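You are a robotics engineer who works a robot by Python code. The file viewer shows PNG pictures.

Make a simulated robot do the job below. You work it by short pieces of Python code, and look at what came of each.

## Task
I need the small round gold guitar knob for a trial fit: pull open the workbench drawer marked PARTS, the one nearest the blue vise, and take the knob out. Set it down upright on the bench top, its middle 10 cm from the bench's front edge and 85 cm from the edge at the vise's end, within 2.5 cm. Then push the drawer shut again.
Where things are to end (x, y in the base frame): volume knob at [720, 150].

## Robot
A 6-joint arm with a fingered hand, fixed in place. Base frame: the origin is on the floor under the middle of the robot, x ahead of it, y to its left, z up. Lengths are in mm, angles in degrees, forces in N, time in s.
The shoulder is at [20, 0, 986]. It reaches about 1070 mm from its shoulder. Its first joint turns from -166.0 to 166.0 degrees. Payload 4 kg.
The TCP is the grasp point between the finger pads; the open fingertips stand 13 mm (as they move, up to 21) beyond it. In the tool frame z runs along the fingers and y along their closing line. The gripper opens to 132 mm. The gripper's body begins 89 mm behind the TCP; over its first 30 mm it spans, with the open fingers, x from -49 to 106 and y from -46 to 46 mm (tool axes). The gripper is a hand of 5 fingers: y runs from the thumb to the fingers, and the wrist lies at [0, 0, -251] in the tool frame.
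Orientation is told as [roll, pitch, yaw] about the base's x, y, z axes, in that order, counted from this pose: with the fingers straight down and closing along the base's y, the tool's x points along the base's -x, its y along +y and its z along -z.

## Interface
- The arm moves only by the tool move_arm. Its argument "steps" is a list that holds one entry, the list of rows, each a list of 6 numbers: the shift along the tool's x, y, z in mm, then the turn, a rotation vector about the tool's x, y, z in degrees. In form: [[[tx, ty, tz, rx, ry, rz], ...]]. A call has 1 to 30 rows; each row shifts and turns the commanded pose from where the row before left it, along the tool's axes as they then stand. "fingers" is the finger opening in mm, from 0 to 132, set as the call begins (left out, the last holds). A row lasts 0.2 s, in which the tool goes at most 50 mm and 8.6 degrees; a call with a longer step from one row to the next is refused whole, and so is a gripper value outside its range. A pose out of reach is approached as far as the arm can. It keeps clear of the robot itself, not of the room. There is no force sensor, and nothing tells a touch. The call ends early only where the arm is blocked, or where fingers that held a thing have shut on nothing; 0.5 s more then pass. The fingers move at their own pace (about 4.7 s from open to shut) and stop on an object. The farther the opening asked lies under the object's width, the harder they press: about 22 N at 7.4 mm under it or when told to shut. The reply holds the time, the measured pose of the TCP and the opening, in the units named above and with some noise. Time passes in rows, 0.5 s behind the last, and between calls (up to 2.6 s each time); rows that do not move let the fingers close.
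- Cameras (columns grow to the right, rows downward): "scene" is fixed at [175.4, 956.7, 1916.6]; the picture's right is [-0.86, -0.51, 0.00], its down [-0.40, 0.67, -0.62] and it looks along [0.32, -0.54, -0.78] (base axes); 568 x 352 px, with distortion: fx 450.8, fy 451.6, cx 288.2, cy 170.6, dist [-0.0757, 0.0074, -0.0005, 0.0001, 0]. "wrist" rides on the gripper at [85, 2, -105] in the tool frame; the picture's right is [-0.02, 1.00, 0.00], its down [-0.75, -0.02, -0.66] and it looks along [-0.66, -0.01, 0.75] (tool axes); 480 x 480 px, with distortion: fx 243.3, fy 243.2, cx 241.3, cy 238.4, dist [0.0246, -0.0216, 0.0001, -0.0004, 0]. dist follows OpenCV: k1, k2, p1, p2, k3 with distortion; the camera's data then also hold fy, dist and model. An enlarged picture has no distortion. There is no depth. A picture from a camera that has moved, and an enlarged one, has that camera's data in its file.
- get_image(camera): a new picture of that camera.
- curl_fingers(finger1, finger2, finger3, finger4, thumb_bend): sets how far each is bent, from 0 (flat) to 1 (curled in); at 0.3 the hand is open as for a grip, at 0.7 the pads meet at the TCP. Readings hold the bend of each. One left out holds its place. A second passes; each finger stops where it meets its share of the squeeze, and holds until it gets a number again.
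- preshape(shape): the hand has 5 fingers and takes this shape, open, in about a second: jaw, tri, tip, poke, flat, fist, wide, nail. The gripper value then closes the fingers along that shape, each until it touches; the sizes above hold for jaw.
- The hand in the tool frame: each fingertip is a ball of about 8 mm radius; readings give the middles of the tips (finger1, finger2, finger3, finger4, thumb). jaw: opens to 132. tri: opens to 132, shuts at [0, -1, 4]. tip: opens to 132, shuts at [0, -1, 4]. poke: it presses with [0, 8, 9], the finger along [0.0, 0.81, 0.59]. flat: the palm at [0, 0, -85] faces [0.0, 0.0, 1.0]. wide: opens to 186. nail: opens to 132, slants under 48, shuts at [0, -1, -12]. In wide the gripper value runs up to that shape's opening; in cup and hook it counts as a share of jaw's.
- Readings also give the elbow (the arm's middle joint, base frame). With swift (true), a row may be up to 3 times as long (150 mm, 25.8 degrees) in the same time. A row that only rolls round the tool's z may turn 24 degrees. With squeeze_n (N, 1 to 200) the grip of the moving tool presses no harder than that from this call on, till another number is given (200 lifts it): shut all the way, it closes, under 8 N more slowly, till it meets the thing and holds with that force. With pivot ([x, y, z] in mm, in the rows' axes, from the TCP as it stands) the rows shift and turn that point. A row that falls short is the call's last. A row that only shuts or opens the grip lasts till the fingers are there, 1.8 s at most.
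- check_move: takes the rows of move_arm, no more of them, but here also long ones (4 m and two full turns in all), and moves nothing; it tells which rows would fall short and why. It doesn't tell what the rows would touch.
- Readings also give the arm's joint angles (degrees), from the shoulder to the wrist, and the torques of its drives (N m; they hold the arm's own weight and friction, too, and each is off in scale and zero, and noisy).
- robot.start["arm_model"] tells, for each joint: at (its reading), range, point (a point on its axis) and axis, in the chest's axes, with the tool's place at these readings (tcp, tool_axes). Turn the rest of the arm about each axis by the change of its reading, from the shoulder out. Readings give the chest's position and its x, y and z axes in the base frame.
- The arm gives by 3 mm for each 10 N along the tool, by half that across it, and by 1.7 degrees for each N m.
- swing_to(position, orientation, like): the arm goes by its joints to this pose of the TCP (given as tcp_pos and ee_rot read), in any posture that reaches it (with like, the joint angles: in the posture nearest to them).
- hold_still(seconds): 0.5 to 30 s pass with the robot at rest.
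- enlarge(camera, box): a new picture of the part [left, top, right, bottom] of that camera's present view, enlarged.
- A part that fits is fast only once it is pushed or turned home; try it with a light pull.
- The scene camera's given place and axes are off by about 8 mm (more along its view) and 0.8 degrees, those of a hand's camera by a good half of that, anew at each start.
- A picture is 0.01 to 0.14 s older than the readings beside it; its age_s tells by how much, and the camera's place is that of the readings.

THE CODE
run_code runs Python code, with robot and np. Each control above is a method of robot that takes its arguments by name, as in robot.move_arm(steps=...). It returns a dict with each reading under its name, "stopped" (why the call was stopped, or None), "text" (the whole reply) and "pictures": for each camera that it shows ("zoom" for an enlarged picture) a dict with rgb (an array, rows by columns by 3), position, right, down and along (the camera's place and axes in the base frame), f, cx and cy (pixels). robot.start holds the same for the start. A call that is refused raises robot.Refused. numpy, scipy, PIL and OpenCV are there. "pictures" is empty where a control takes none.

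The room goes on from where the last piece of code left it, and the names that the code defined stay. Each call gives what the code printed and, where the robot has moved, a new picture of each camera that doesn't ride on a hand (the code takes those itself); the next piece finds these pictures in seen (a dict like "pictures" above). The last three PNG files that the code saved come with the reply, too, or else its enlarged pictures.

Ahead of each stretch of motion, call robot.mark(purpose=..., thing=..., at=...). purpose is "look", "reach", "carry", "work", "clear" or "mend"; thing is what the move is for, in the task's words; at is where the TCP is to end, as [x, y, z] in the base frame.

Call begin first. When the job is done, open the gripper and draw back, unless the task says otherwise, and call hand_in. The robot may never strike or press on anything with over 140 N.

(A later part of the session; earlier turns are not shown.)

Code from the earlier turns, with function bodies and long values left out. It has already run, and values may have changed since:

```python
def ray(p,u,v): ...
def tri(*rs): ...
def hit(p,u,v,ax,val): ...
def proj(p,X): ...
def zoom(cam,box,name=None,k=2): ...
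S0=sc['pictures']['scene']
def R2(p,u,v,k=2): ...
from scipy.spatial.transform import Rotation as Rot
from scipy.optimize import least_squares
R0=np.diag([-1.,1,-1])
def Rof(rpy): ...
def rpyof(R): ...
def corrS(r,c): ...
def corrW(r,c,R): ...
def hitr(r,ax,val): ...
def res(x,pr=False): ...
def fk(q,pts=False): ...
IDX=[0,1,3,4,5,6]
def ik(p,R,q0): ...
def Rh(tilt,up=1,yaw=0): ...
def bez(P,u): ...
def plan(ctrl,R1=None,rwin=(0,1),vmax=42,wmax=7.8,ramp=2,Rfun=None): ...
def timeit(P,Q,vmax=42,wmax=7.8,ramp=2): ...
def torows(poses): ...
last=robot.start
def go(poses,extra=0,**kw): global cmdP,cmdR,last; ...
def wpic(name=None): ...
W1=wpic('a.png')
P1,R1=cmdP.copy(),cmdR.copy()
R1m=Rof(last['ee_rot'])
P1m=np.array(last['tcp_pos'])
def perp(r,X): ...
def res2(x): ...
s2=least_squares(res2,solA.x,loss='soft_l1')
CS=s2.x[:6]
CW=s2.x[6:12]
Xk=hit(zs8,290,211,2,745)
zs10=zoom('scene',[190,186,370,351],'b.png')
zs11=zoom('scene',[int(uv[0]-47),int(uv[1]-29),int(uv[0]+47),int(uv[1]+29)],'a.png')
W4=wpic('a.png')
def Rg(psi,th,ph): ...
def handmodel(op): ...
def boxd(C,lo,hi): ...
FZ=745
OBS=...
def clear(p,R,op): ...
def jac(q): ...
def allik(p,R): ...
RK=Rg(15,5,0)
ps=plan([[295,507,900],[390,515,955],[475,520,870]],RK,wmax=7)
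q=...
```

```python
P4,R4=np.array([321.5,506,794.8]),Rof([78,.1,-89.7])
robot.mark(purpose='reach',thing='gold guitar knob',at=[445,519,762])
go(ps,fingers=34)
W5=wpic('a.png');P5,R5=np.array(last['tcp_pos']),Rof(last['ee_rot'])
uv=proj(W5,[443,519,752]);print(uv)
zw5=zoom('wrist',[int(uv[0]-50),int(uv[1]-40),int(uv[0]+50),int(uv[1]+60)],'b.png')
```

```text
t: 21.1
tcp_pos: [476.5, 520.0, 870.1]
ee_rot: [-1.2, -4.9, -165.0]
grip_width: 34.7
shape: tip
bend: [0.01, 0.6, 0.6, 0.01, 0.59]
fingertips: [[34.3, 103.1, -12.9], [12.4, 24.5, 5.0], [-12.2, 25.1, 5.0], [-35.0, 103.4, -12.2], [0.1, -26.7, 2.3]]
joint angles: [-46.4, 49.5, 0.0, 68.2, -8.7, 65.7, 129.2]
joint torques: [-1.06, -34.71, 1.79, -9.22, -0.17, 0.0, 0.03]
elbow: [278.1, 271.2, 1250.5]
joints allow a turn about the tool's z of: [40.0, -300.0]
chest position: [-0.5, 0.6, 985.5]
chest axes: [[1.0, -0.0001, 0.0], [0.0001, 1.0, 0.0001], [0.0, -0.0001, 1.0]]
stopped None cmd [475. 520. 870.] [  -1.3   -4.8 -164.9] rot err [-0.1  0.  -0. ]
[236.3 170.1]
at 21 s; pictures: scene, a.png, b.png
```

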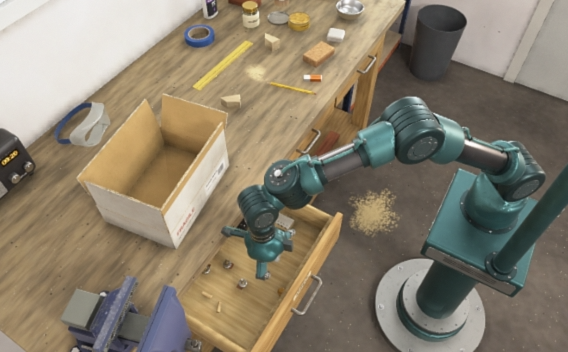

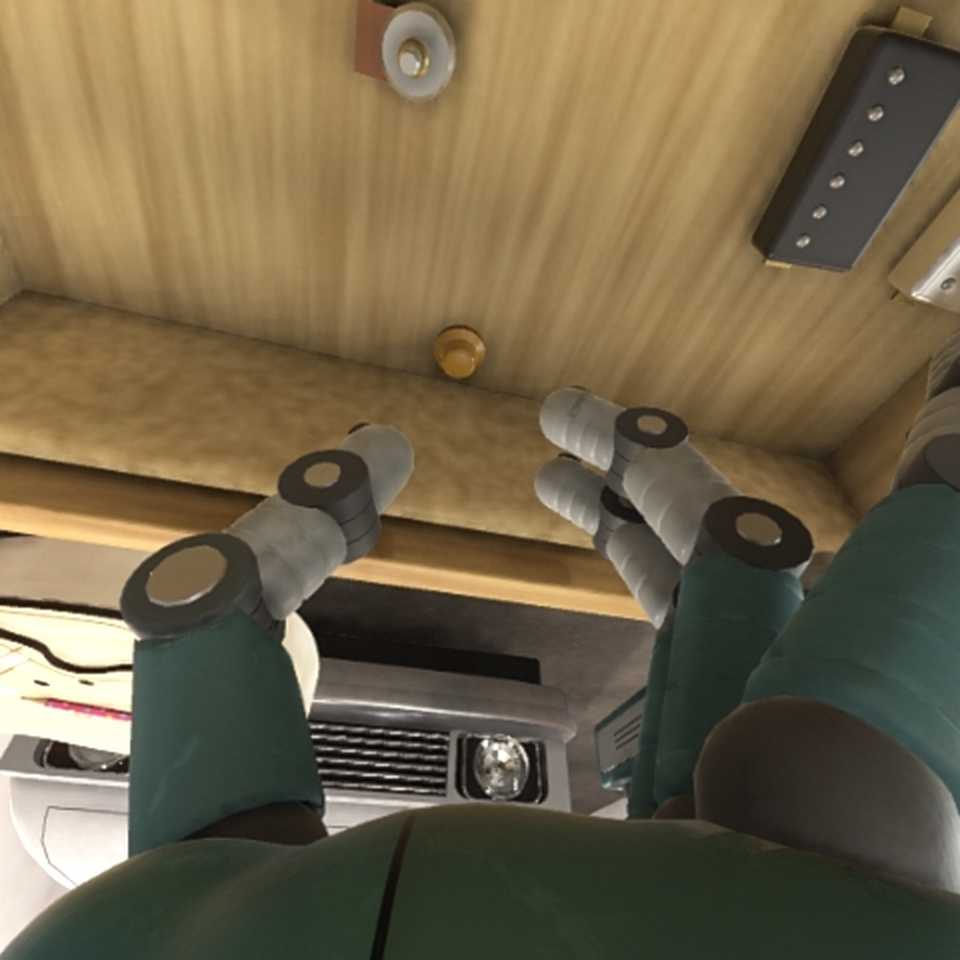

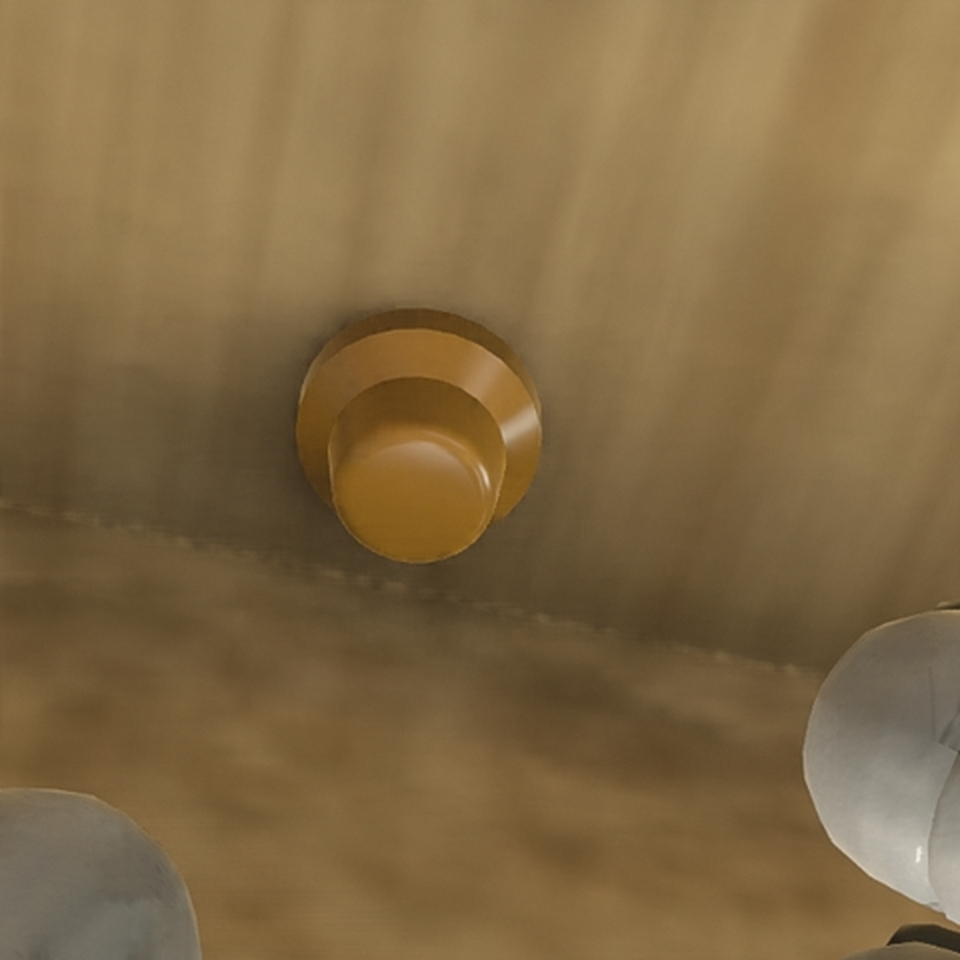

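```python
uv=proj(S0,Xk-[60,0,0])
zs13=zoom('scene',[int(uv[0]-47),int(uv[1]-29),int(uv[0]+47),int(uv[1]+29)],'a.png')
w5=lambda u,v,p=W5:corrW(R2(p,u,v),CW,R5)
ss=lambda p,u,v:corrS(R2(p,u,v),CS)
print('knob top',tri(w5(415,497,zw5),ss(zs11,586,347)))
print('pot top',tri(w5(410,62),ss(zs11,111,220)))
print('pole1',tri(w5(802,242),ss(zs10,549,237)),'pole6',tri(w5(897,76),ss(zs10,485,210)))
print('corner',tri(w5(22,291),ss(zs10,435,690)))
for fz in(735,740,745):
    print(fz,'wall foot',hitr(w5(0,502,zw5),2,fz),hitr(w5(800,670,zw5),2,fz),hitr(w5(22,291),2,fz),hitr(w5(822,462),2,fz))
    print('  skirt',hitr(w5(419,308,zw5),2,fz),hitr(w5(296,432,zw5),2,fz+4),hitr(w5(543,432,zw5),2,fz+4))
for x in(417,419,421): print('wall top',hitr(w5(100,468),0,x),hitr(w5(500,535),0,x),'panel',hitr(w5(100,514),0,x-12),hitr(w5(500,575),0,x-12),hitr(w5(100,545),0,x-30),hitr(w5(500,602),0,x-30))
```

```text
knob top (array([439.7, 523.5, 767.5]), [0.1115694629205588, 0.11156946292072267])
pot top (array([543.7, 558.5, 785.2]), [0.6866744003589123, 0.6866744003587362])
pole1 (array([527.2, 412.9, 775.7]), [2.0305408427369085, 2.030540842737108]) pole6 (array([576.1, 417.7, 775.7]), [2.3942059452108744, 2.394205945210792])
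corner (array([429.9, 703.5, 772. ]), [1.6898522576316406, 1.6898522576317254])
735 wall foot [405.6 566.5 735. ] [406.5 471.3 735. ] [404.5 737.1 735. ] [406.1 283.1 735. ]
  skirt [441.3 525.4 735. ] [425.7 535.5 739. ] [432.6 509.6 739. ]
740 wall foot [409.2 565.9 740. ] [410.  472.8 740. ] [408.1 732.7 740. ] [409.7 288.7 740. ]
  skirt [444.1 525.7 740. ] [428.9 535.6 744. ] [435.6 510.3 744. ]
745 wall foot [412.8 565.3 745. ] [413.6 474.3 745. ] [411.7 728.3 745. ] [413.3 294.4 745. ]
  skirt [446.9 526.  745. ] [432.1 535.7 749. ] [438.6 510.9 749. ]
wall top [417.  641.7 844.3] [417.  497.6 844.2] panel [405.  639.6 855. ] [405.  494.3 854.7] [387.  643.9 856.6] [387.  489.4 856.2]
wall top [419.  640.3 845.9] [419.  498.2 845.7] panel [407.  638.4 856.3] [407.  494.9 856. ] [389.  642.7 857.8] [389.  489.9 857.4]
wall top [421.  639.  847.4] [421.  498.7 847.3] panel [409.  637.1 857.6] [409.  495.4 857.3] [391.  641.6 858.9] [391.  490.5 858.5]
at 21 s; pictures: a.png
```

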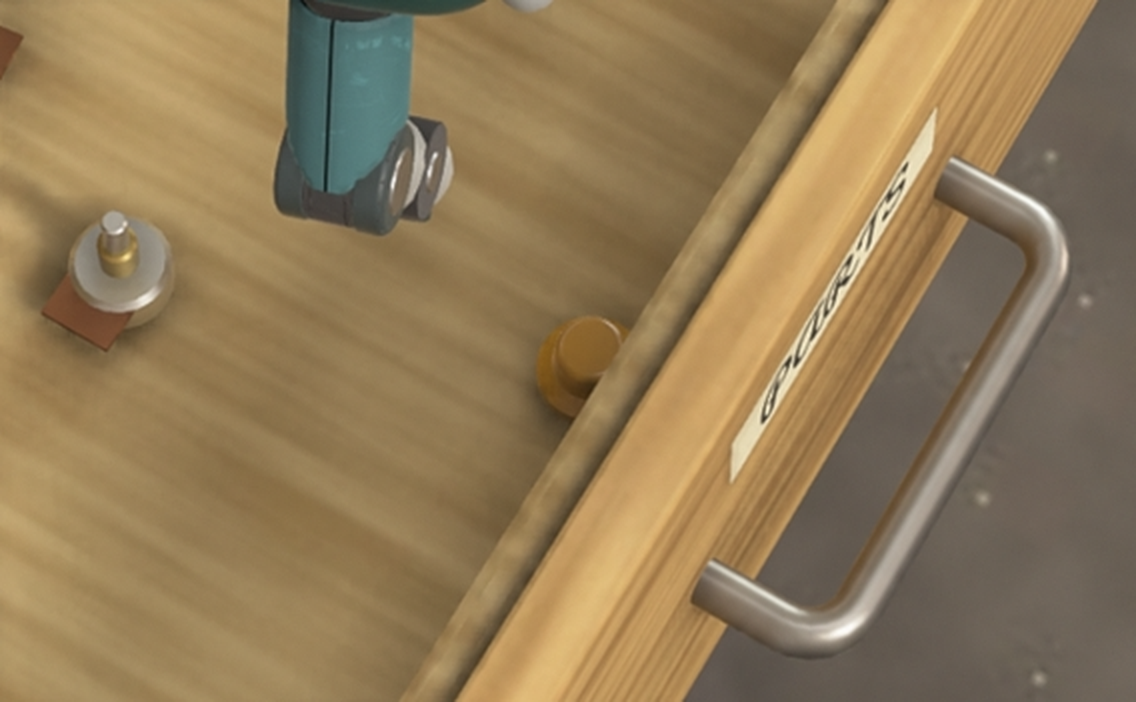

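```python
def toolpt(u,v,x):
    o,d=corrW(R2(W1,u,v),CW,R1);return hitr((R1m.T@(o-P1m),R1m.T@d),0,x)
for nm,uv,x in[('pip.09',(968,463),46),('dip.09',(950,355),45),('pip.3',(903,436),46),('dip.3',(850,335),45),('pip.58',(829,420),46),('pip.71',(709,404),46),('dip.71',(577,324),45),('mcp',(800,790),35),
  ('f2 pip',(758,527),22.7),('f2 dip',(651,425),21),('t mp',(186,575),13),('t ip',(322,475),10.5),('t mp shut',(259,556),13),('t ip shut',(392,469),10.5)]:
    print(nm,toolpt(*uv,x))
# knob profile: near edges along the viewing direction
K=np.array([439.5,523.6])
for nm,uv,r in[('skirt bottom',(419,308),12.5),('skirt top',(419,329),12.5),('neck',(417,377),8.8),('shoulder',(416,424),8.3)]:
    o,d=w5(*uv,zw5);dh=np.linalg.norm(K-o[:2])-r;print(nm,o+d*dh/np.linalg.norm(d[:2]))
print(np.linalg.norm(hitr(w5(328,455,zw5),2,758)-hitr(w5(506,455,zw5),2,758)),np.linalg.norm(hitr(w5(332,492,zw5),2,766)-hitr(w5(499,492,zw5),2,766)))
# tip radii
for nm,c,e,t in[('thumb',(380,458),(414,458),[0,-26.7,2.8]),('f2',(570,416),(540,416),[11.7,24.8,5]),('f3',(560,482),(534,482),[-11.7,24.8,5])]:
    X=P5+R5@t;print(nm,np.linalg.norm(perp(w5(*e),X)),np.linalg.norm(perp(w5(*c),X)))
```

```text
pip.09 [ 46.   59.1 -56.2]
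dip.09 [ 45.   77.4 -28.2]
pip.3 [ 46.   54.8 -50.8]
dip.3 [ 45.   65.4 -20.6]
pip.58 [ 46.   47.5 -47.1]
pip.71 [ 46.   33.4 -42.8]
dip.71 [ 45.   19.4 -13.9]
mcp [ 35.   29.4 -86.5]
f2 pip [ 22.7  47.5 -44.6]
f2 dip [ 21.   38.3 -12.7]
t mp [ 13.  -52.3 -45.7]
t ip [ 10.5 -35.8 -15.7]
t mp shut [ 13.  -40.5 -41.5]
t ip shut [ 10.5 -19.9 -13.9]
skirt bottom [451.7 526.5 753.8]
skirt top [451.8 526.3 757.7]
neck [448.1 525.6 760.1]
shoulder [447.7 525.1 767.5]
17.810076643817847 16.266364760741837
thumb 9.284864757495642 1.682965358530816
f2 8.741918445465593 1.7691895139198703
f3 9.104928192833112 2.3509011018992134
at 21 s; pictures: none, as the robot has not moved
```

```python
def handmodel(op):
    S=[]
    def chain(x,pts,rs):
        for (a,b,ra,rb) in zip(pts[:-1],pts[1:],rs[:-1],rs[1:]):
            for t in np.linspace(0,1,7): S.append([x,a[0]+(b[0]-a[0])*t,a[1]+(b[1]-a[1])*t,ra+(rb-ra)*t])
    d=(op-34.7)/2
    for x in(11.7,-11.7): chain(x,[(29,-88),(46+.5*d,-45),(38+.8*d,-14),(24.8+d,5)],[12,12,10,8.6])
    for x in(35,-35): chain(x,[(29,-88),(61,-58),(82,-33),(103,-13)],[12,12,10,8.6])
    chain(0,[(-30,-90),(-52.3-.5*d,-45.7),(-35.8-.8*d,-15.7),(-26.7-d,3)],[14,16,12,9.3])
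    for x in np.linspace(-43,43,7):
        for y in np.linspace(-38,38,7):
            for z in(-93,-110,-130): S.append([x,y,z,8])
    for z in(-127,-145):
        for y in(-12,12): S.append([-62,y,z,8])
    S+= [[88,2,-110,22],[65,0,-120,12],[0,0,-170,40],[0,0,-210,42],[0,0,-251,55]]
    return np.array(S)
OBS.update(panel=([387,263,726],[405.5,751,855.5]),wall=([405,280,735],[418,735,845]),floor=([407,280,700],[900,735,752.5]))
RKn=Rg(14,13,6)
G=np.array([441,523.6,766])-RKn@[0,1.6,4.3];print(G,clear(G,RKn,35))
ps=plan([[468,521,830],G+[9,0,27]],RKn,vmax=25,wmax=4)
print(robot.check_move(steps=[torows(ps)])['text'])
q=np.array(last['joint angles']);ok=True
for p,R in ps:
    q,e=ik(p,R,q);c=clear(p,R,35);print(p,q,round(e,1),min(c.items(),key=lambda a:a[1]));ok&=min(c.values())>8 and e<.5
if ok:
    robot.mark(purpose='reach',thing='gold guitar knob',at=G.round(0).tolist())
    go(ps)
    W6=wpic('a.png');P6,R6=np.array(last['tcp_pos']),Rof(last['ee_rot'])
    zw6=zoom('wrist',[165,130,315,280],'b.png')
    zs14=zoom('scene',[225,245,340,316],'c.png')
```

```text
[441.6 525.6 770.1] {'panel': 7.3, 'wall': 5.5, 'floor': 2.5, 'top': 48.0, 'handle': 35.4, 'vise': 128.8, 'box': 133.6}
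every row is in reach
fingertips at the last pose, as now bent (base frame): [[511.0, 434.0, 806.0], [467.0, 503.0, 790.0], [444.0, 498.0, 796.0], [445.0, 419.0, 822.0], [444.0, 551.0, 793.0]]
[473.8 520.2 863.7] [-46.4  50.2   0.   68.   -9.2  65.8 129.8] 0.0 ('wall', 42.0)
[471.  520.7 851.1] [-46.4  51.7   0.   67.  -10.2  66.8 131. ] 0.0 ('wall', 36.6)
[465.6 521.8 832.5] [-46.4  54.1   0.   65.4 -12.1  68.4 133.2] 0.0 ('wall', 29.3)
[458.8 523.5 814.5] [-46.5  56.5   0.   63.6 -14.5  70.1 135.9] 0.0 ('wall', 21.8)
[453.5 524.8 802.8] [-46.5  58.1   0.   62.3 -16.4  71.3 138.1] 0.0 ('wall', 16.8)
[450.6 525.6 797.1] [-46.6  58.9   0.   61.6 -17.5  71.9 139.3] 0.0 ('wall', 14.5)
t: 22.7
tcp_pos: [450.2, 524.4, 797.0]
ee_rot: [2.9, -14.2, -167.1]
grip_width: 34.7
shape: tip
bend: [0.01, 0.6, 0.6, 0.01, 0.59]
fingertips: [[34.3, 103.1, -12.9], [12.4, 24.5, 5.0], [-12.2, 25.1, 5.0], [-35.0, 103.4, -12.2], [0.1, -26.7, 2.3]]
joint angles: [-46.5, 59.1, 0.0, 61.3, -17.9, 72.3, 139.7]
joint torques: [0.52, -37.97, 1.88, -9.2, -0.31, 0.2, 0.08]
elbow: [305.9, 297.9, 1182.5]
joints allow a turn about the tool's z of: [30.0, -310.0]
chest position: [-0.5, 0.7, 985.5]
chest axes: [[1.0, 0.0, 0.0], [0.0, 1.0, 0.0], [0.0, 0.0, 1.0]]
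stopped None cmd [450.6 525.6 797.1] [   2.8  -14.  -167. ] rot err [-0.1  0.1 -0. ]
at 23 s; pictures: scene, a.png, b.png, c.png
```

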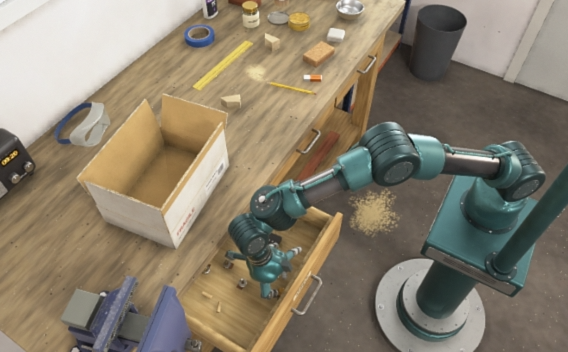

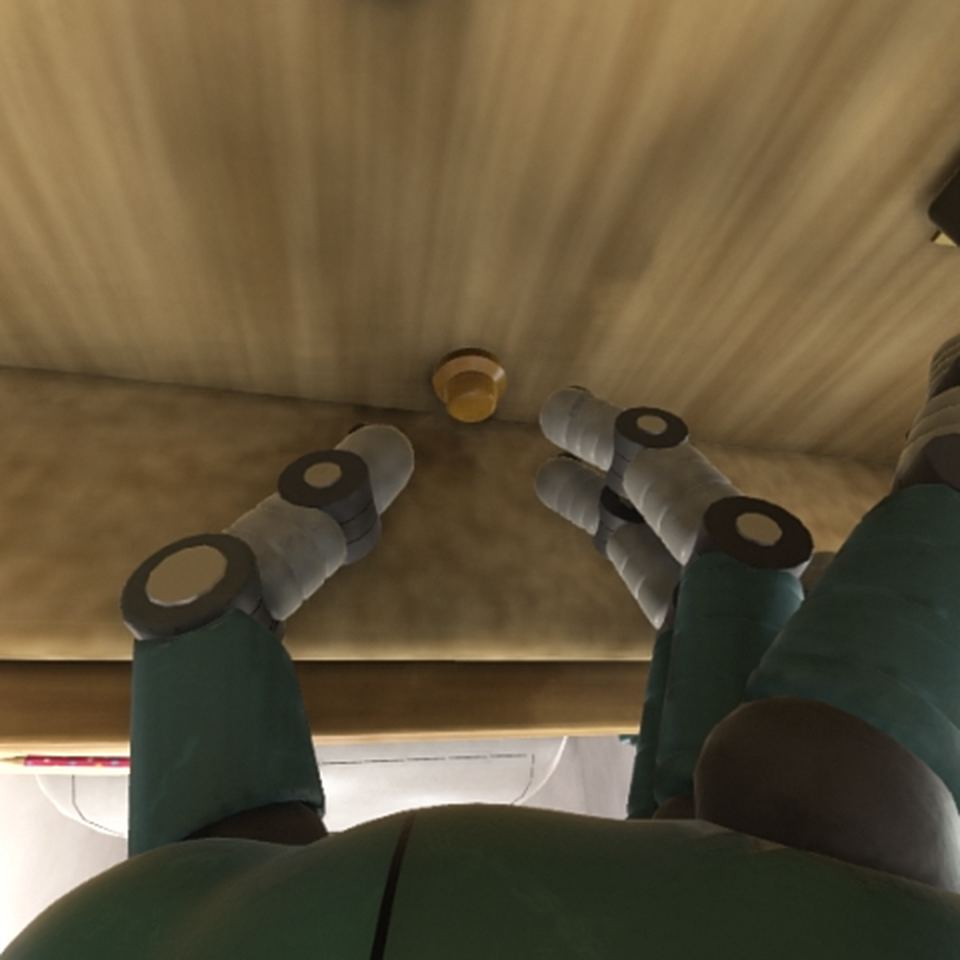

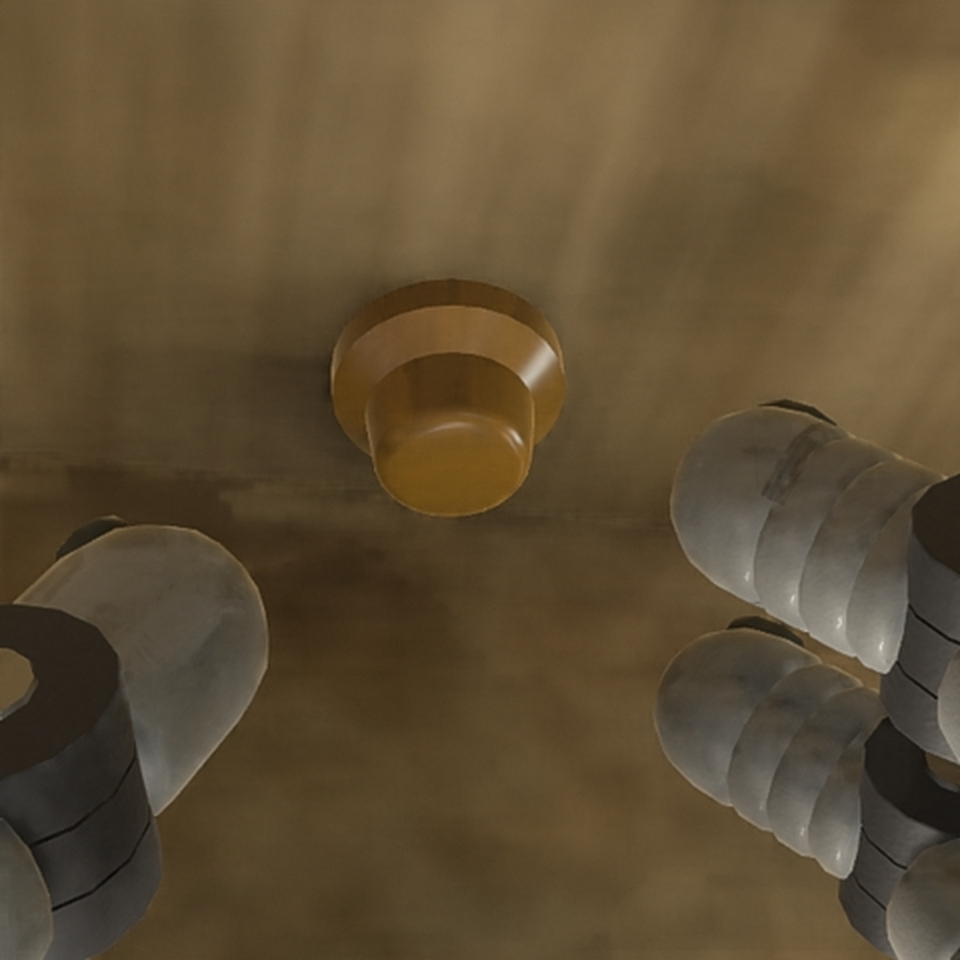

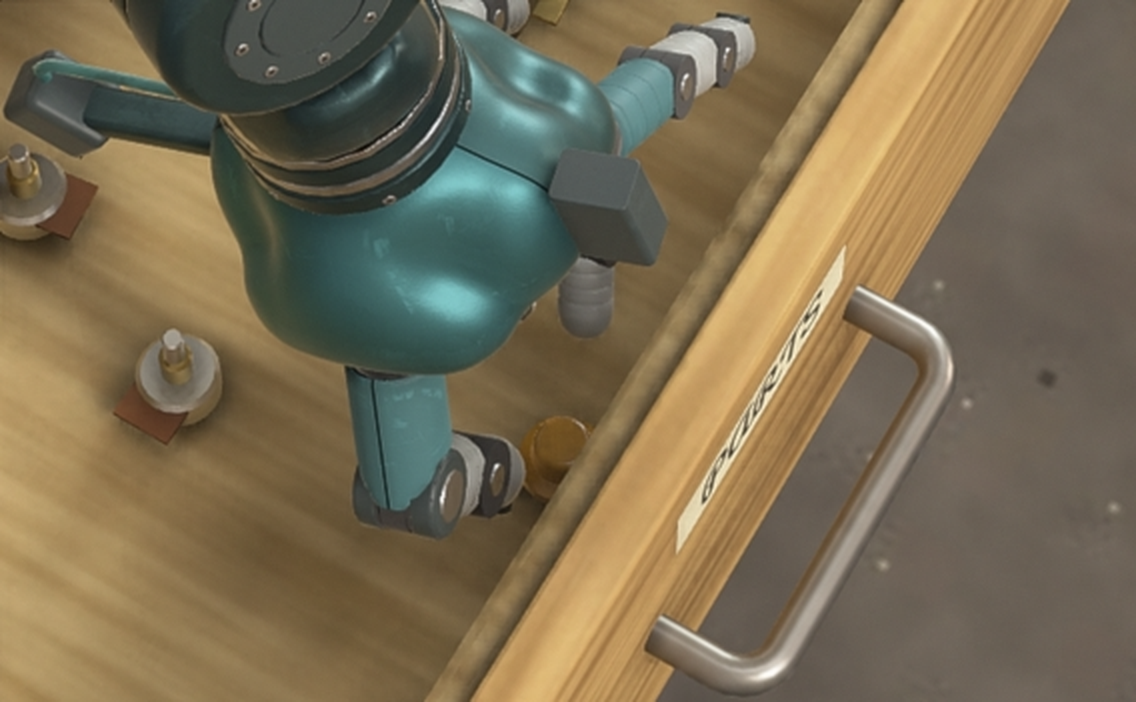

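```python
w6=lambda u,v,p=W6:corrW(R2(p,u,v),CW,R6)
print(tri(w5(415,497,zw5),w6(451,467,zw6),ss(zs14,562,440)),tri(w5(415,497,zw5),w6(451,467,zw6)))
for uv,t in[((585,309),[-11.7,24.8,5]),((497,468),[0,-26.7,2.8]),((728,42),[-35,103.2,-12.6])]:
    X=P6+R6@t;print('scene tip',hitr(ss(zs14,*uv),2,X[2])-X)
for uv,t in[((765,500),[11.7,24.8,5]),((738,712),[-11.7,24.8,5]),((166,630),[0,-26.7,2.8])]:
    X=P6+R6@t;print('wrist tip',hitr(w6(*uv,zw6),0,X[0])-X)
print('cam in tool',R6.T@(W6['position']-P6),R5.T@(W5['position']-P5))
ang=lambda a,b:np.arccos(a[1]@b[1])
a5=ang(w5(296,428,zw5),w5(543,432,zw5));a6=ang(w6(331,382,zw6),w6(566,382,zw6))
o5=w5(0,0)[0];o6=w6(0,0)[0]
for z in(753,757,761):
    X=hitr(w6(449,384,zw6),2,z);print(X,a5*np.linalg.norm(X-o5),a6*np.linalg.norm(X-o6))
for nm,uv,r in[('skirt bottom',(449,279),12.5),('skirt top',(449,306),12.5),('neck',(449,353),8.9),('shoulder',(450,410),8.3),('far top',(451,517),-7.6)]:
    o,d=w6(*uv,zw6);dh=np.linalg.norm(K-o[:2])-r;print(nm,o+d*dh/np.linalg.norm(d[:2]))
print('wall foot',hitr(w6(0,365),2,753),hitr(w6(880,462),2,753),'wall top',hitr(w6(480,660),0,418),'panel',hitr(w6(480,736),0,405.5))
```

```text
(array([439.4, 523.2, 765.5]), [0.8531676440031792, 1.3959256337668573, 1.247010023296709]) (array([434.5, 522.9, 759.5]), [0.09558147976139038, 0.09558147976146085])
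scene tip [3.  0.1 0. ]
scene tip [ 1.1 -2.   0. ]
scene tip [ 3.   0.1 -0. ]
wrist tip [ 0.   1.6 -1.7]
wrist tip [ 0.   1.8 -1.6]
wrist tip [ 0.   0.9 -2.4]
cam in tool [  86.     0.9 -104.4] [  84.6    1.8 -103.1]
[440.2 523.9 753. ] 24.889839244057484 24.72130372236073
[444.1 524.8 757. ] 24.33474539404474 23.89573559892665
[447.9 525.7 761. ] 23.780417511405453 23.070167475492564
skirt bottom [451.8 526.1 750.2]
skirt top [451.7 526.2 754.1]
neck [448.2 525.6 756.9]
shoulder [447.5 525.7 764.2]
far top [432.  522.4 764.2]
wall foot [422.6 667.  753. ] [421.7 333.5 753. ] wall top [418.  520.  838.4] panel [405.5 518.1 855.5]
at 23 s; pictures: none, as the robot has not moved
```

```python
def res3(x):
    r=list(res2(x[:21]));cs=x[:6];cw=x[6:12];Kt=x[21:24];d5=x[24:27];d6=x[27:30];wx,fz,wz=x[30:33];dp=x[33:36]
    def f5(u,v,p=W5): o,d=corrW(R2(p,u,v),cw,R5);return o+d5,d
    def f6(u,v,p=W6): o,d=corrW(R2(p,u,v),cw,R6);return P6+dp+R6@(np.array([85,2,-105])+cw[:3]+d6),d
    r+=list(d5/.8)+list(d6/.4)+list(dp/.5)
    r+=list(perp(f5(415,497,zw5),Kt)/.4)+list(perp(f6(451,467,zw6),Kt)/.3)+list(perp(corrS(R2(zs14,562,440),cs),Kt)/.4)
    for uv,t in[((585,309),[-11.7,24.8,5]),((728,42),[-35,103.2,-12.6]),((497,468),[0,-26.7,2.8])]: r+=list(perp(corrS(R2(zs14,*uv),cs),P6+dp+R6@t)/(.5 if t[0] else 1.5))
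    for uv,t in[((765,500),[11.7,24.8,5]),((738,712),[-11.7,24.8,5]),((166,630),[0,-26.7,2.8])]: r+=list(perp(f6(*uv,zw6),P6+dp+R6@t)/.4)
    for rr in(f5(0,502,zw5),f5(800,670,zw5),f6(0,365),f6(880,462),f6(660,532,zw6)): r.append((hitr(rr,2,fz)[0]-wx)/.7)
    for rr in(f5(100,468),f5(500,535),f6(480,660)): r.append((hitr(rr,0,wx)[2]-wz)/.7)
    r.append((hitr(corrS(R2(zs14,592,430),cs),2,wz)[0]-wx)/.5)
    r.append((Kt[2]-fz-14.5)/.7)
    return np.array(r)
s3=least_squares(res3,np.r_[s2.x,439,523,765,np.zeros(6),417,751,842,0,0,0],loss='soft_l1')
print(np.round(s3.x,2).tolist());print(s3.fun[len(s2.fun):]);print(np.sqrt(np.diag(np.linalg.inv(s3.jac.T@s3.jac))))
```

```text
[1.61, 1.18, 6.32, -0.37, 0.59, -0.03, 0.51, 1.26, 2.9, 0.11, -0.1, -0.14, 896.63, 614.61, 783.53, 21.85, 508.16, 111.17, 647.51, 214.46, 51.34, 438.18, 522.09, 763.77, 0.06, -0.92, -0.49, -0.05, 0.13, -0.35, 415.54, 748.23, 842.53, 1.14, 0.2, 0.31]
[ 0.1 -1.2 -0.6 -0.1  0.3 -0.9  2.3  0.4  0.6  0.3  0.3 -0.2  0.2  0.
 -0.2 -1.2 -0.4 -0.1  0.7 -0.5  0.4  0.5 -0.8  0.5 -1.   1.1 -0.6  0.
  0.1 -0.1  0.1  0.5 -0.5 -0.4 -0.9  0.5  0.4  1.7  0.8  0.2 -1.8  0.9
  0.5 -3.6 -0.5  1.5]
[2.9 3.9 2.6 0.2 0.1 0.1 0.7 0.7 1.  0.2 0.1 0.2 1.2 1.  0.7 1.9 0.8 1.
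 1.2 2.6 8.1 0.8 0.6 0.9 0.7 0.7 0.9 0.4 0.3 0.5 0.9 1.  1.  0.7 0.5 0.6]
at 23 s; pictures: none, as the robot has not moved
```

```python
CS=s3.x[:6];CW=s3.x[6:12]
G=np.array([438.8,523.1,761.7])-RKn@[0,1.6,4.3];print(G)
robot.mark(purpose='reach',thing='gold guitar knob',at=G.round(0).tolist())
go(plan([G+[1,0,15],G],vmax=12,ramp=1))
W7=wpic('a.png');P7,R7=np.array(last['tcp_pos']),Rof(last['ee_rot'])
zw7=zoom('wrist',[165,145,315,295],'b.png')
zs15=zoom('scene',[225,245,340,316],'c.png')
```

```text
[439.4 525.1 765.8]
t: 23.8
tcp_pos: [440.6, 524.6, 766.1]
ee_rot: [2.9, -14.2, -167.1]
grip_width: 34.7
shape: tip
bend: [0.01, 0.6, 0.6, 0.01, 0.59]
fingertips: [[34.3, 103.1, -12.9], [12.4, 24.5, 5.0], [-12.2, 25.1, 5.0], [-35.0, 103.4, -12.2], [0.1, -26.7, 2.3]]
joint angles: [-47.4, 60.1, 0.0, 64.6, -15.2, 68.0, 137.6]
joint torques: [0.07, -37.0, 1.79, -8.81, -0.21, 0.34, 0.05]
elbow: [299.0, 304.7, 1177.3]
joints allow a turn about the tool's z of: [30.0, -310.0]
chest position: [-0.5, 0.7, 985.5]
chest axes: [[1.0, 0.0, 0.0], [0.0, 1.0, 0.0], [0.0, 0.0, 1.0]]
stopped None cmd [439.4 525.1 765.8] [   2.8  -14.  -167. ] rot err [-0.1  0.1 -0. ]
at 24 s; pictures: scene, a.png, b.png, c.png
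```

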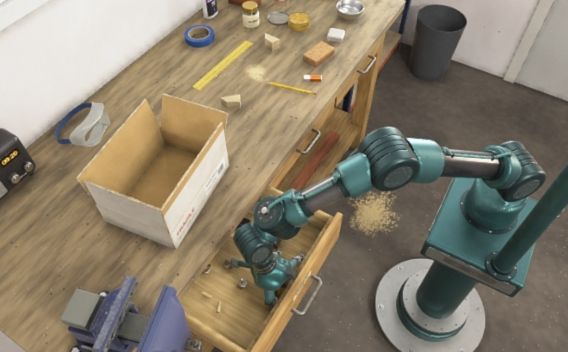

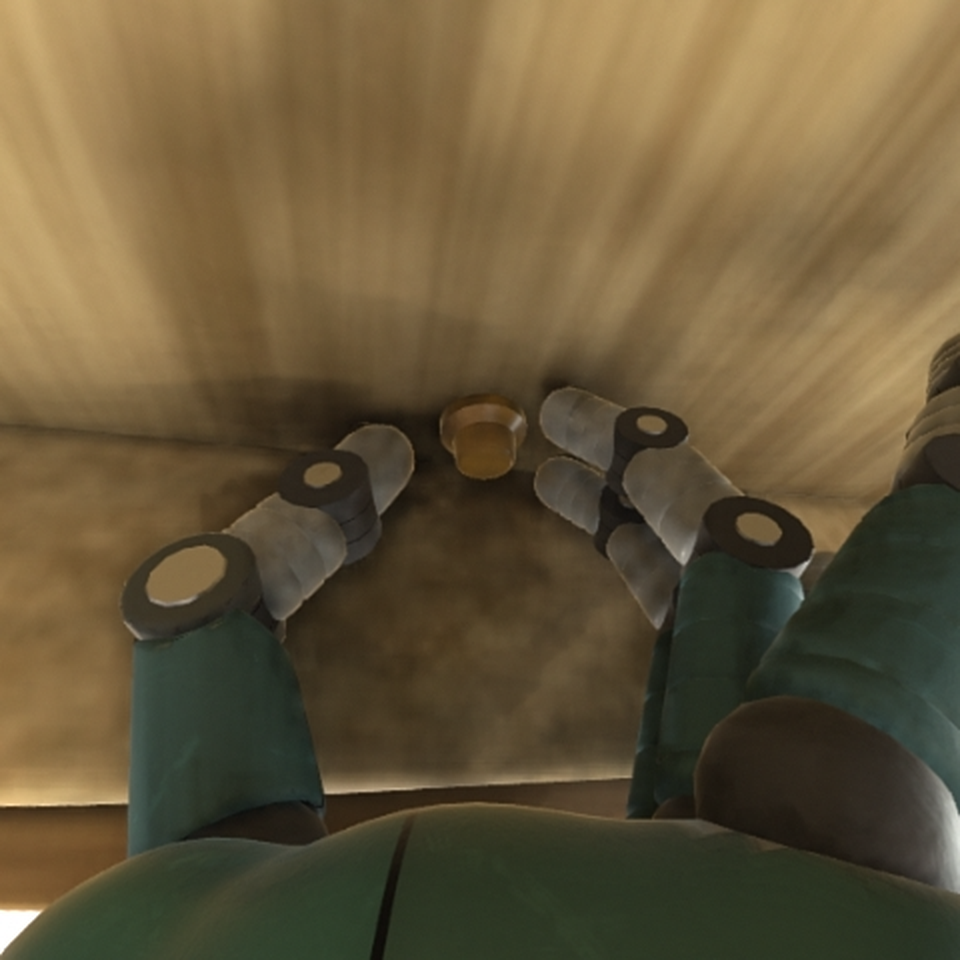

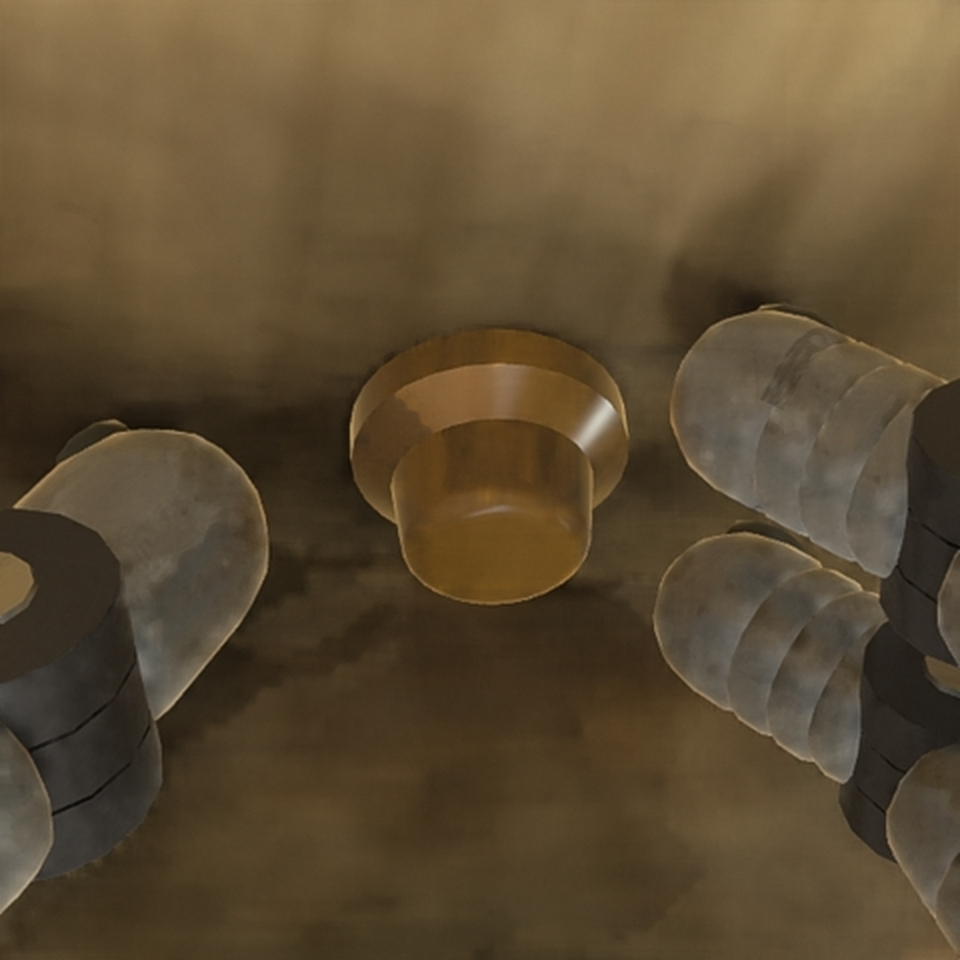

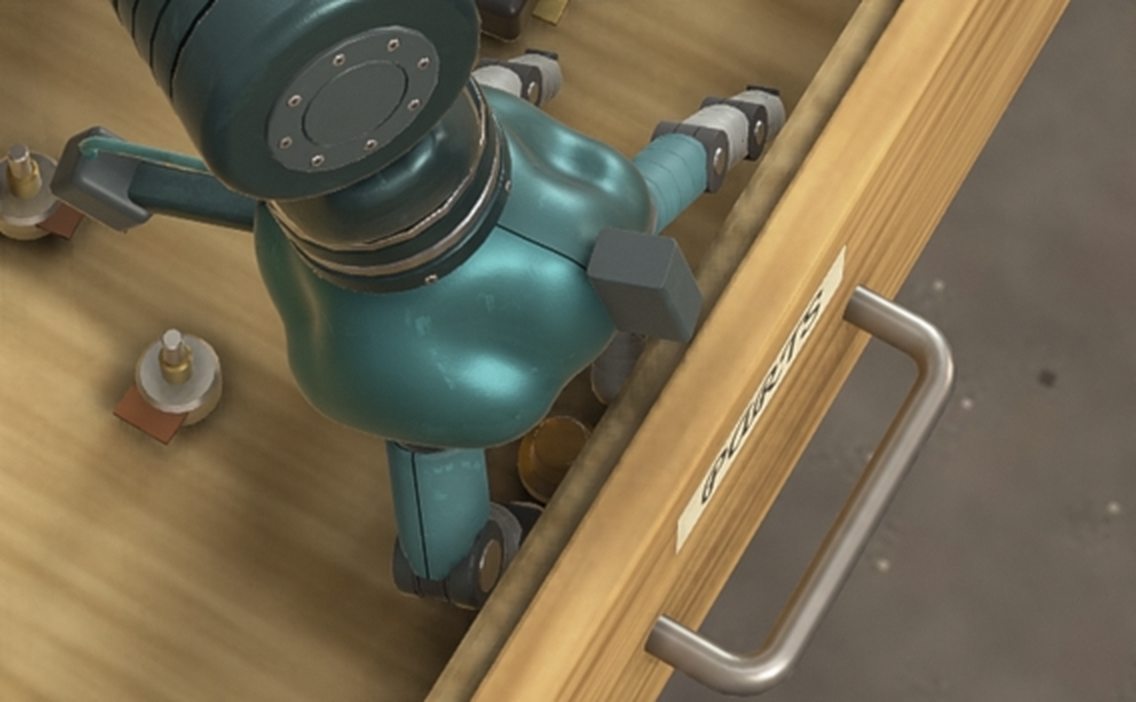

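```python
go([],extra=1,fingers=0,squeeze_n=8)
zw8=zoom('wrist',[165,145,315,295],'b.png')
zs16=zoom('scene',[225,245,340,316],'c.png')
```

```text
t: 25.9
tcp_pos: [439.2, 524.6, 765.9]
ee_rot: [2.9, -14.2, -167.1]
grip_width: 8.5
shape: tip
bend: [0.09, 0.68, 0.69, 0.1, 0.66]
fingertips: [[35.0, 94.3, -5.5], [12.1, 11.3, 4.5], [-11.8, 9.0, 4.4], [-35.4, 93.9, -4.1], [0.2, -16.4, 3.2]]
joint angles: [-47.4, 60.0, 0.0, 64.6, -15.1, 68.1, 137.5]
joint torques: [-0.17, -35.92, 1.76, -8.47, -0.33, 0.22, 0.04]
elbow: [299.0, 304.7, 1177.3]
joints allow a turn about the tool's z of: [30.0, -310.0]
chest position: [-0.5, 0.7, 985.5]
chest axes: [[1.0, 0.0, 0.0], [0.0, 1.0, 0.0], [0.0, 0.0, 1.0]]
stopped None cmd [439.4 525.1 765.8] [   2.8  -14.  -167. ] rot err [-0.1  0.1 -0. ]
at 26 s; pictures: scene, b.png, c.png
```

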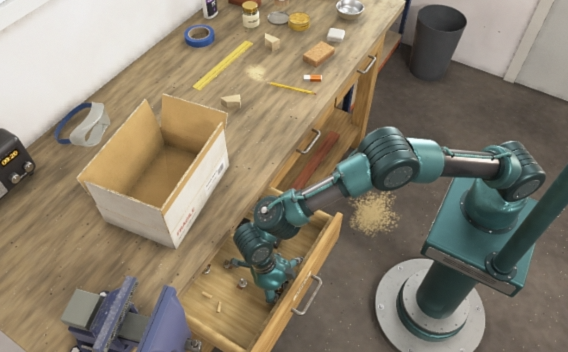

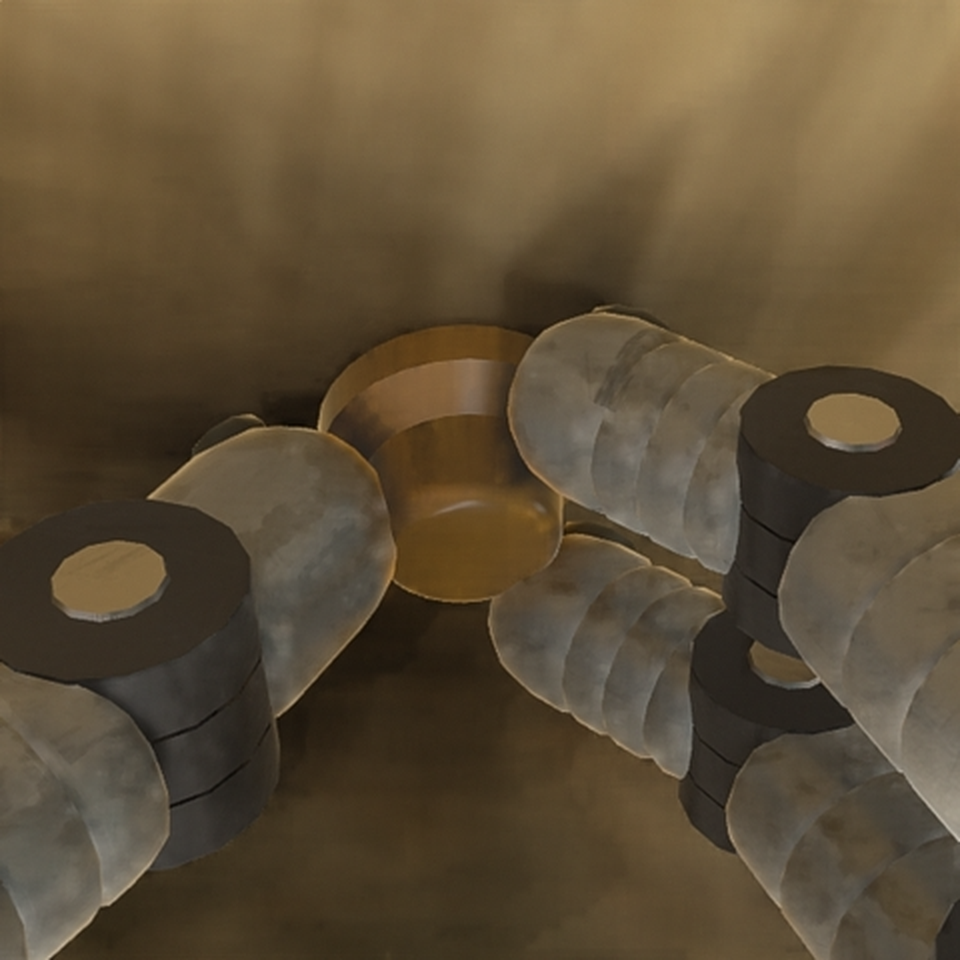

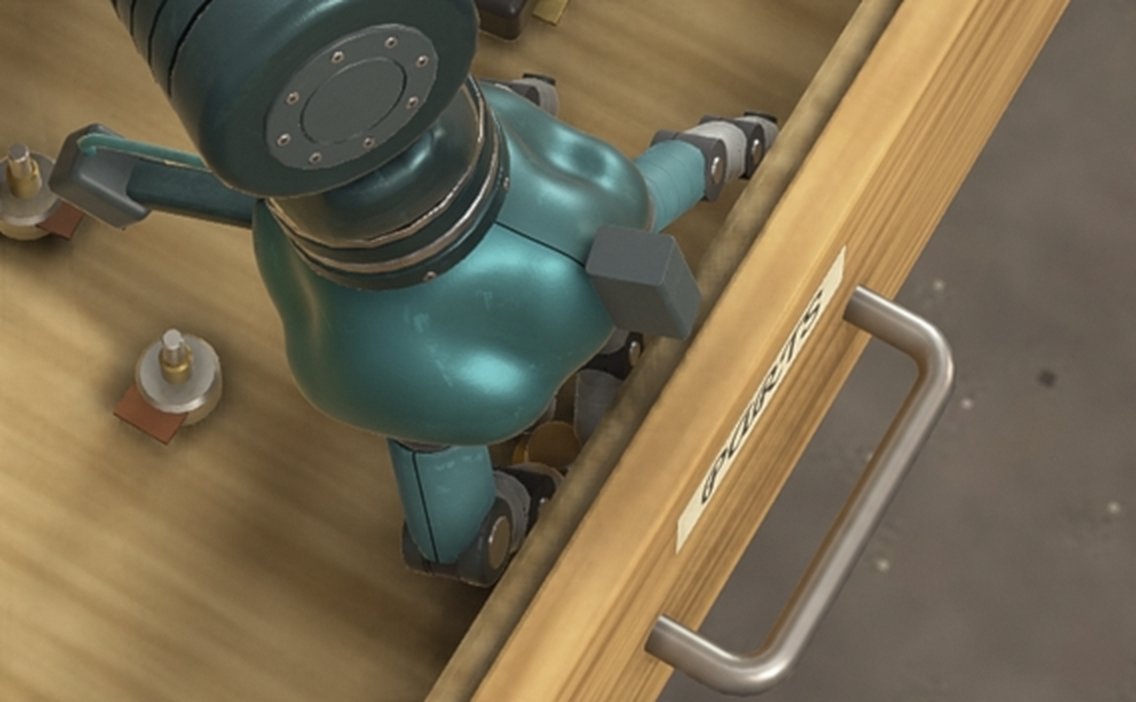

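```python
R8=Rof(last['ee_rot']);P8=np.array([440,524.6,766])
for uv in[(665,305),(722,322),(720,297)]: print('wedge',hitr(corrS(R2(S0,*uv,3),CS),2,900))
print('box flap',tri(corrS(R2(S0,683,343,3),CS),corrW(R2(W4,802,410),CW,R4)),tri(corrS(R2(S0,668,368,3),CS),corrW(R2(W4,833,387),CW,R4)))
print(hitr(corrS(R2(S0,687,497,3),CS),2,897))
OBS['top']=([620,-1000,858],[1300,1000,897]);OBS['box']=([725,275,897],[970,660,1075])
for al in(60,77,90,100,110,120,140):
    R=Rot.from_euler('z',al,degrees=True).as_matrix()@RKn
    for z in(914,970):
        p=np.array([720,150,z]);q,e=ik(p,R,[-15,45,0,70,30,60,70-al])
        c=clear(p,R,10);print(al,z,q,round(e,1),round(float(np.linalg.svd(jac(q))[1][-1]),3),c['box'],c['top'],p+R@[35,103,-13],p+R@[-35,103,-13])
```

```text
wedge [918.7 111.4 900. ]
wedge [849.5 101.3 900. ]
wedge [874.   69.4 900. ]
box flap (array([ 754.3,  280.6, 1066.6]), [0.902352483941433, 0.9023524839414082]) (array([ 739.7,  320.7, 1077.7]), [1.693988712101965, 1.6939887121019945])
[741.4 320.4 897. ]
60 914 [-22.2  58.3   0.   45.1  58.7  75.4 -18.4] 6.7 0.0 -5.1 1.3 [829.  156.7 923. ] [809.1  91.8 940. ]
60 970 [-22.2  53.3   0.   47.   59.4  76.1 -19.9] 22.7 0.0 -5.1 57.3 [829.  156.7 979. ] [809.1  91.8 996. ]
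77 914 [-21.5  52.7   0.   56.3  41.5  68.5 -17.9] 0.0 0.113 -6.6 1.3 [822.3 188.3 923. ] [822.2 120.4 940. ]
77 970 [-22.9  53.8   0.   45.5  61.7  74.3 -38.1] 7.9 0.0 -6.6 57.3 [822.3 188.3 979. ] [822.2 120.4 996. ]
90 914 [-20.7  49.2   0.   63.3  32.5  62.7 -22.3] 0.0 0.196 15.3 1.3 [811.  210.3 923. ] [826.3 144.1 940. ]
90 970 [-22.   49.3   0.   54.2  46.3  70.  -35.9] 0.0 0.082 15.3 57.3 [811.  210.3 979. ] [826.3 144.1 996. ]
100 914 [-20.   47.1   0.   67.5  27.5  58.8 -27.7] 0.0 0.246 34.8 1.3 [799.2 225.2 923. ] [825.7 162.7 940. ]
100 970 [-20.9  45.9   0.   60.9  35.6  65.7 -36. ] 0.0 0.159 34.8 57.3 [799.2 225.2 979. ] [825.7 162.7 996. ]
110 914 [-19.3  45.3   0.   70.9  23.1  55.3 -34.1] 0.0 0.289 28.6 1.3 [784.9 237.8 923. ] [821.9 180.8 940. ]
110 970 [-19.9  43.5   0.   65.4  28.7  62.1 -39.9] 0.0 0.216 28.6 57.3 [784.9 237.8 979. ] [821.9 180.8 996. ]
120 914 [-18.3  43.8   0.   73.8  19.   52.2 -41.1] 0.0 0.325 18.7 1.3 [768.7 247.7 923. ] [815. 198. 940.]
120 970 [-18.8  41.7   0.   68.9  23.   59.  -45.3] 0.0 0.264 18.7 57.3 [768.7 247.7 979. ] [815. 198. 996.]
140 914 [-16.   41.7   0.   78.   11.1  47.5 -56.3] 0.0 0.374 7.9 1.3 [732.3 258.5 923. ] [792.8 227.6 940. ]
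140 970 [-16.2  39.1   0.   73.6  13.   54.4 -58.5] 0.0 0.337 7.9 57.3 [732.3 258.5 979. ] [792.8 227.6 996. ]
at 26 s; pictures: none, as the robot has not moved
```

```python
robot.mark(purpose='carry',thing='gold guitar knob',at=[720,150,914])
go(plan([G+[2,0,20],[462,524,820]],Rg(14,10,4),vmax=18,wmax=3,ramp=2))
zw9=zoom('wrist',[165,145,315,295],'b.png')
```

```text
t: 27.6
tcp_pos: [461.2, 522.6, 819.7]
ee_rot: [1.8, -10.9, -166.5]
grip_width: 8.9
shape: tip
bend: [0.27, 0.7, 0.69, 0.26, 0.66]
fingertips: [[34.9, 77.7, 4.0], [12.3, 9.3, 4.0], [-11.8, 9.0, 4.4], [-35.1, 78.3, 3.4], [0.5, -15.9, 2.0]]
joint angles: [-46.6, 56.0, 0.0, 63.4, -13.2, 70.2, 135.0]
joint torques: [0.04, -37.41, 1.94, -8.98, -0.23, 0.23, 0.08]
elbow: [292.0, 294.3, 1203.4]
joints allow a turn about the tool's z of: [30.0, -300.0]
chest position: [-0.5, 0.7, 985.5]
chest axes: [[1.0, 0.0, 0.0], [0.0, 1.0, 0.0], [0.0, 0.0, 1.0]]
stopped None cmd [462. 524. 820.] [   1.5  -10.7 -166.5] rot err [-0.3  0.2  0. ]
at 28 s; pictures: scene, b.png
```

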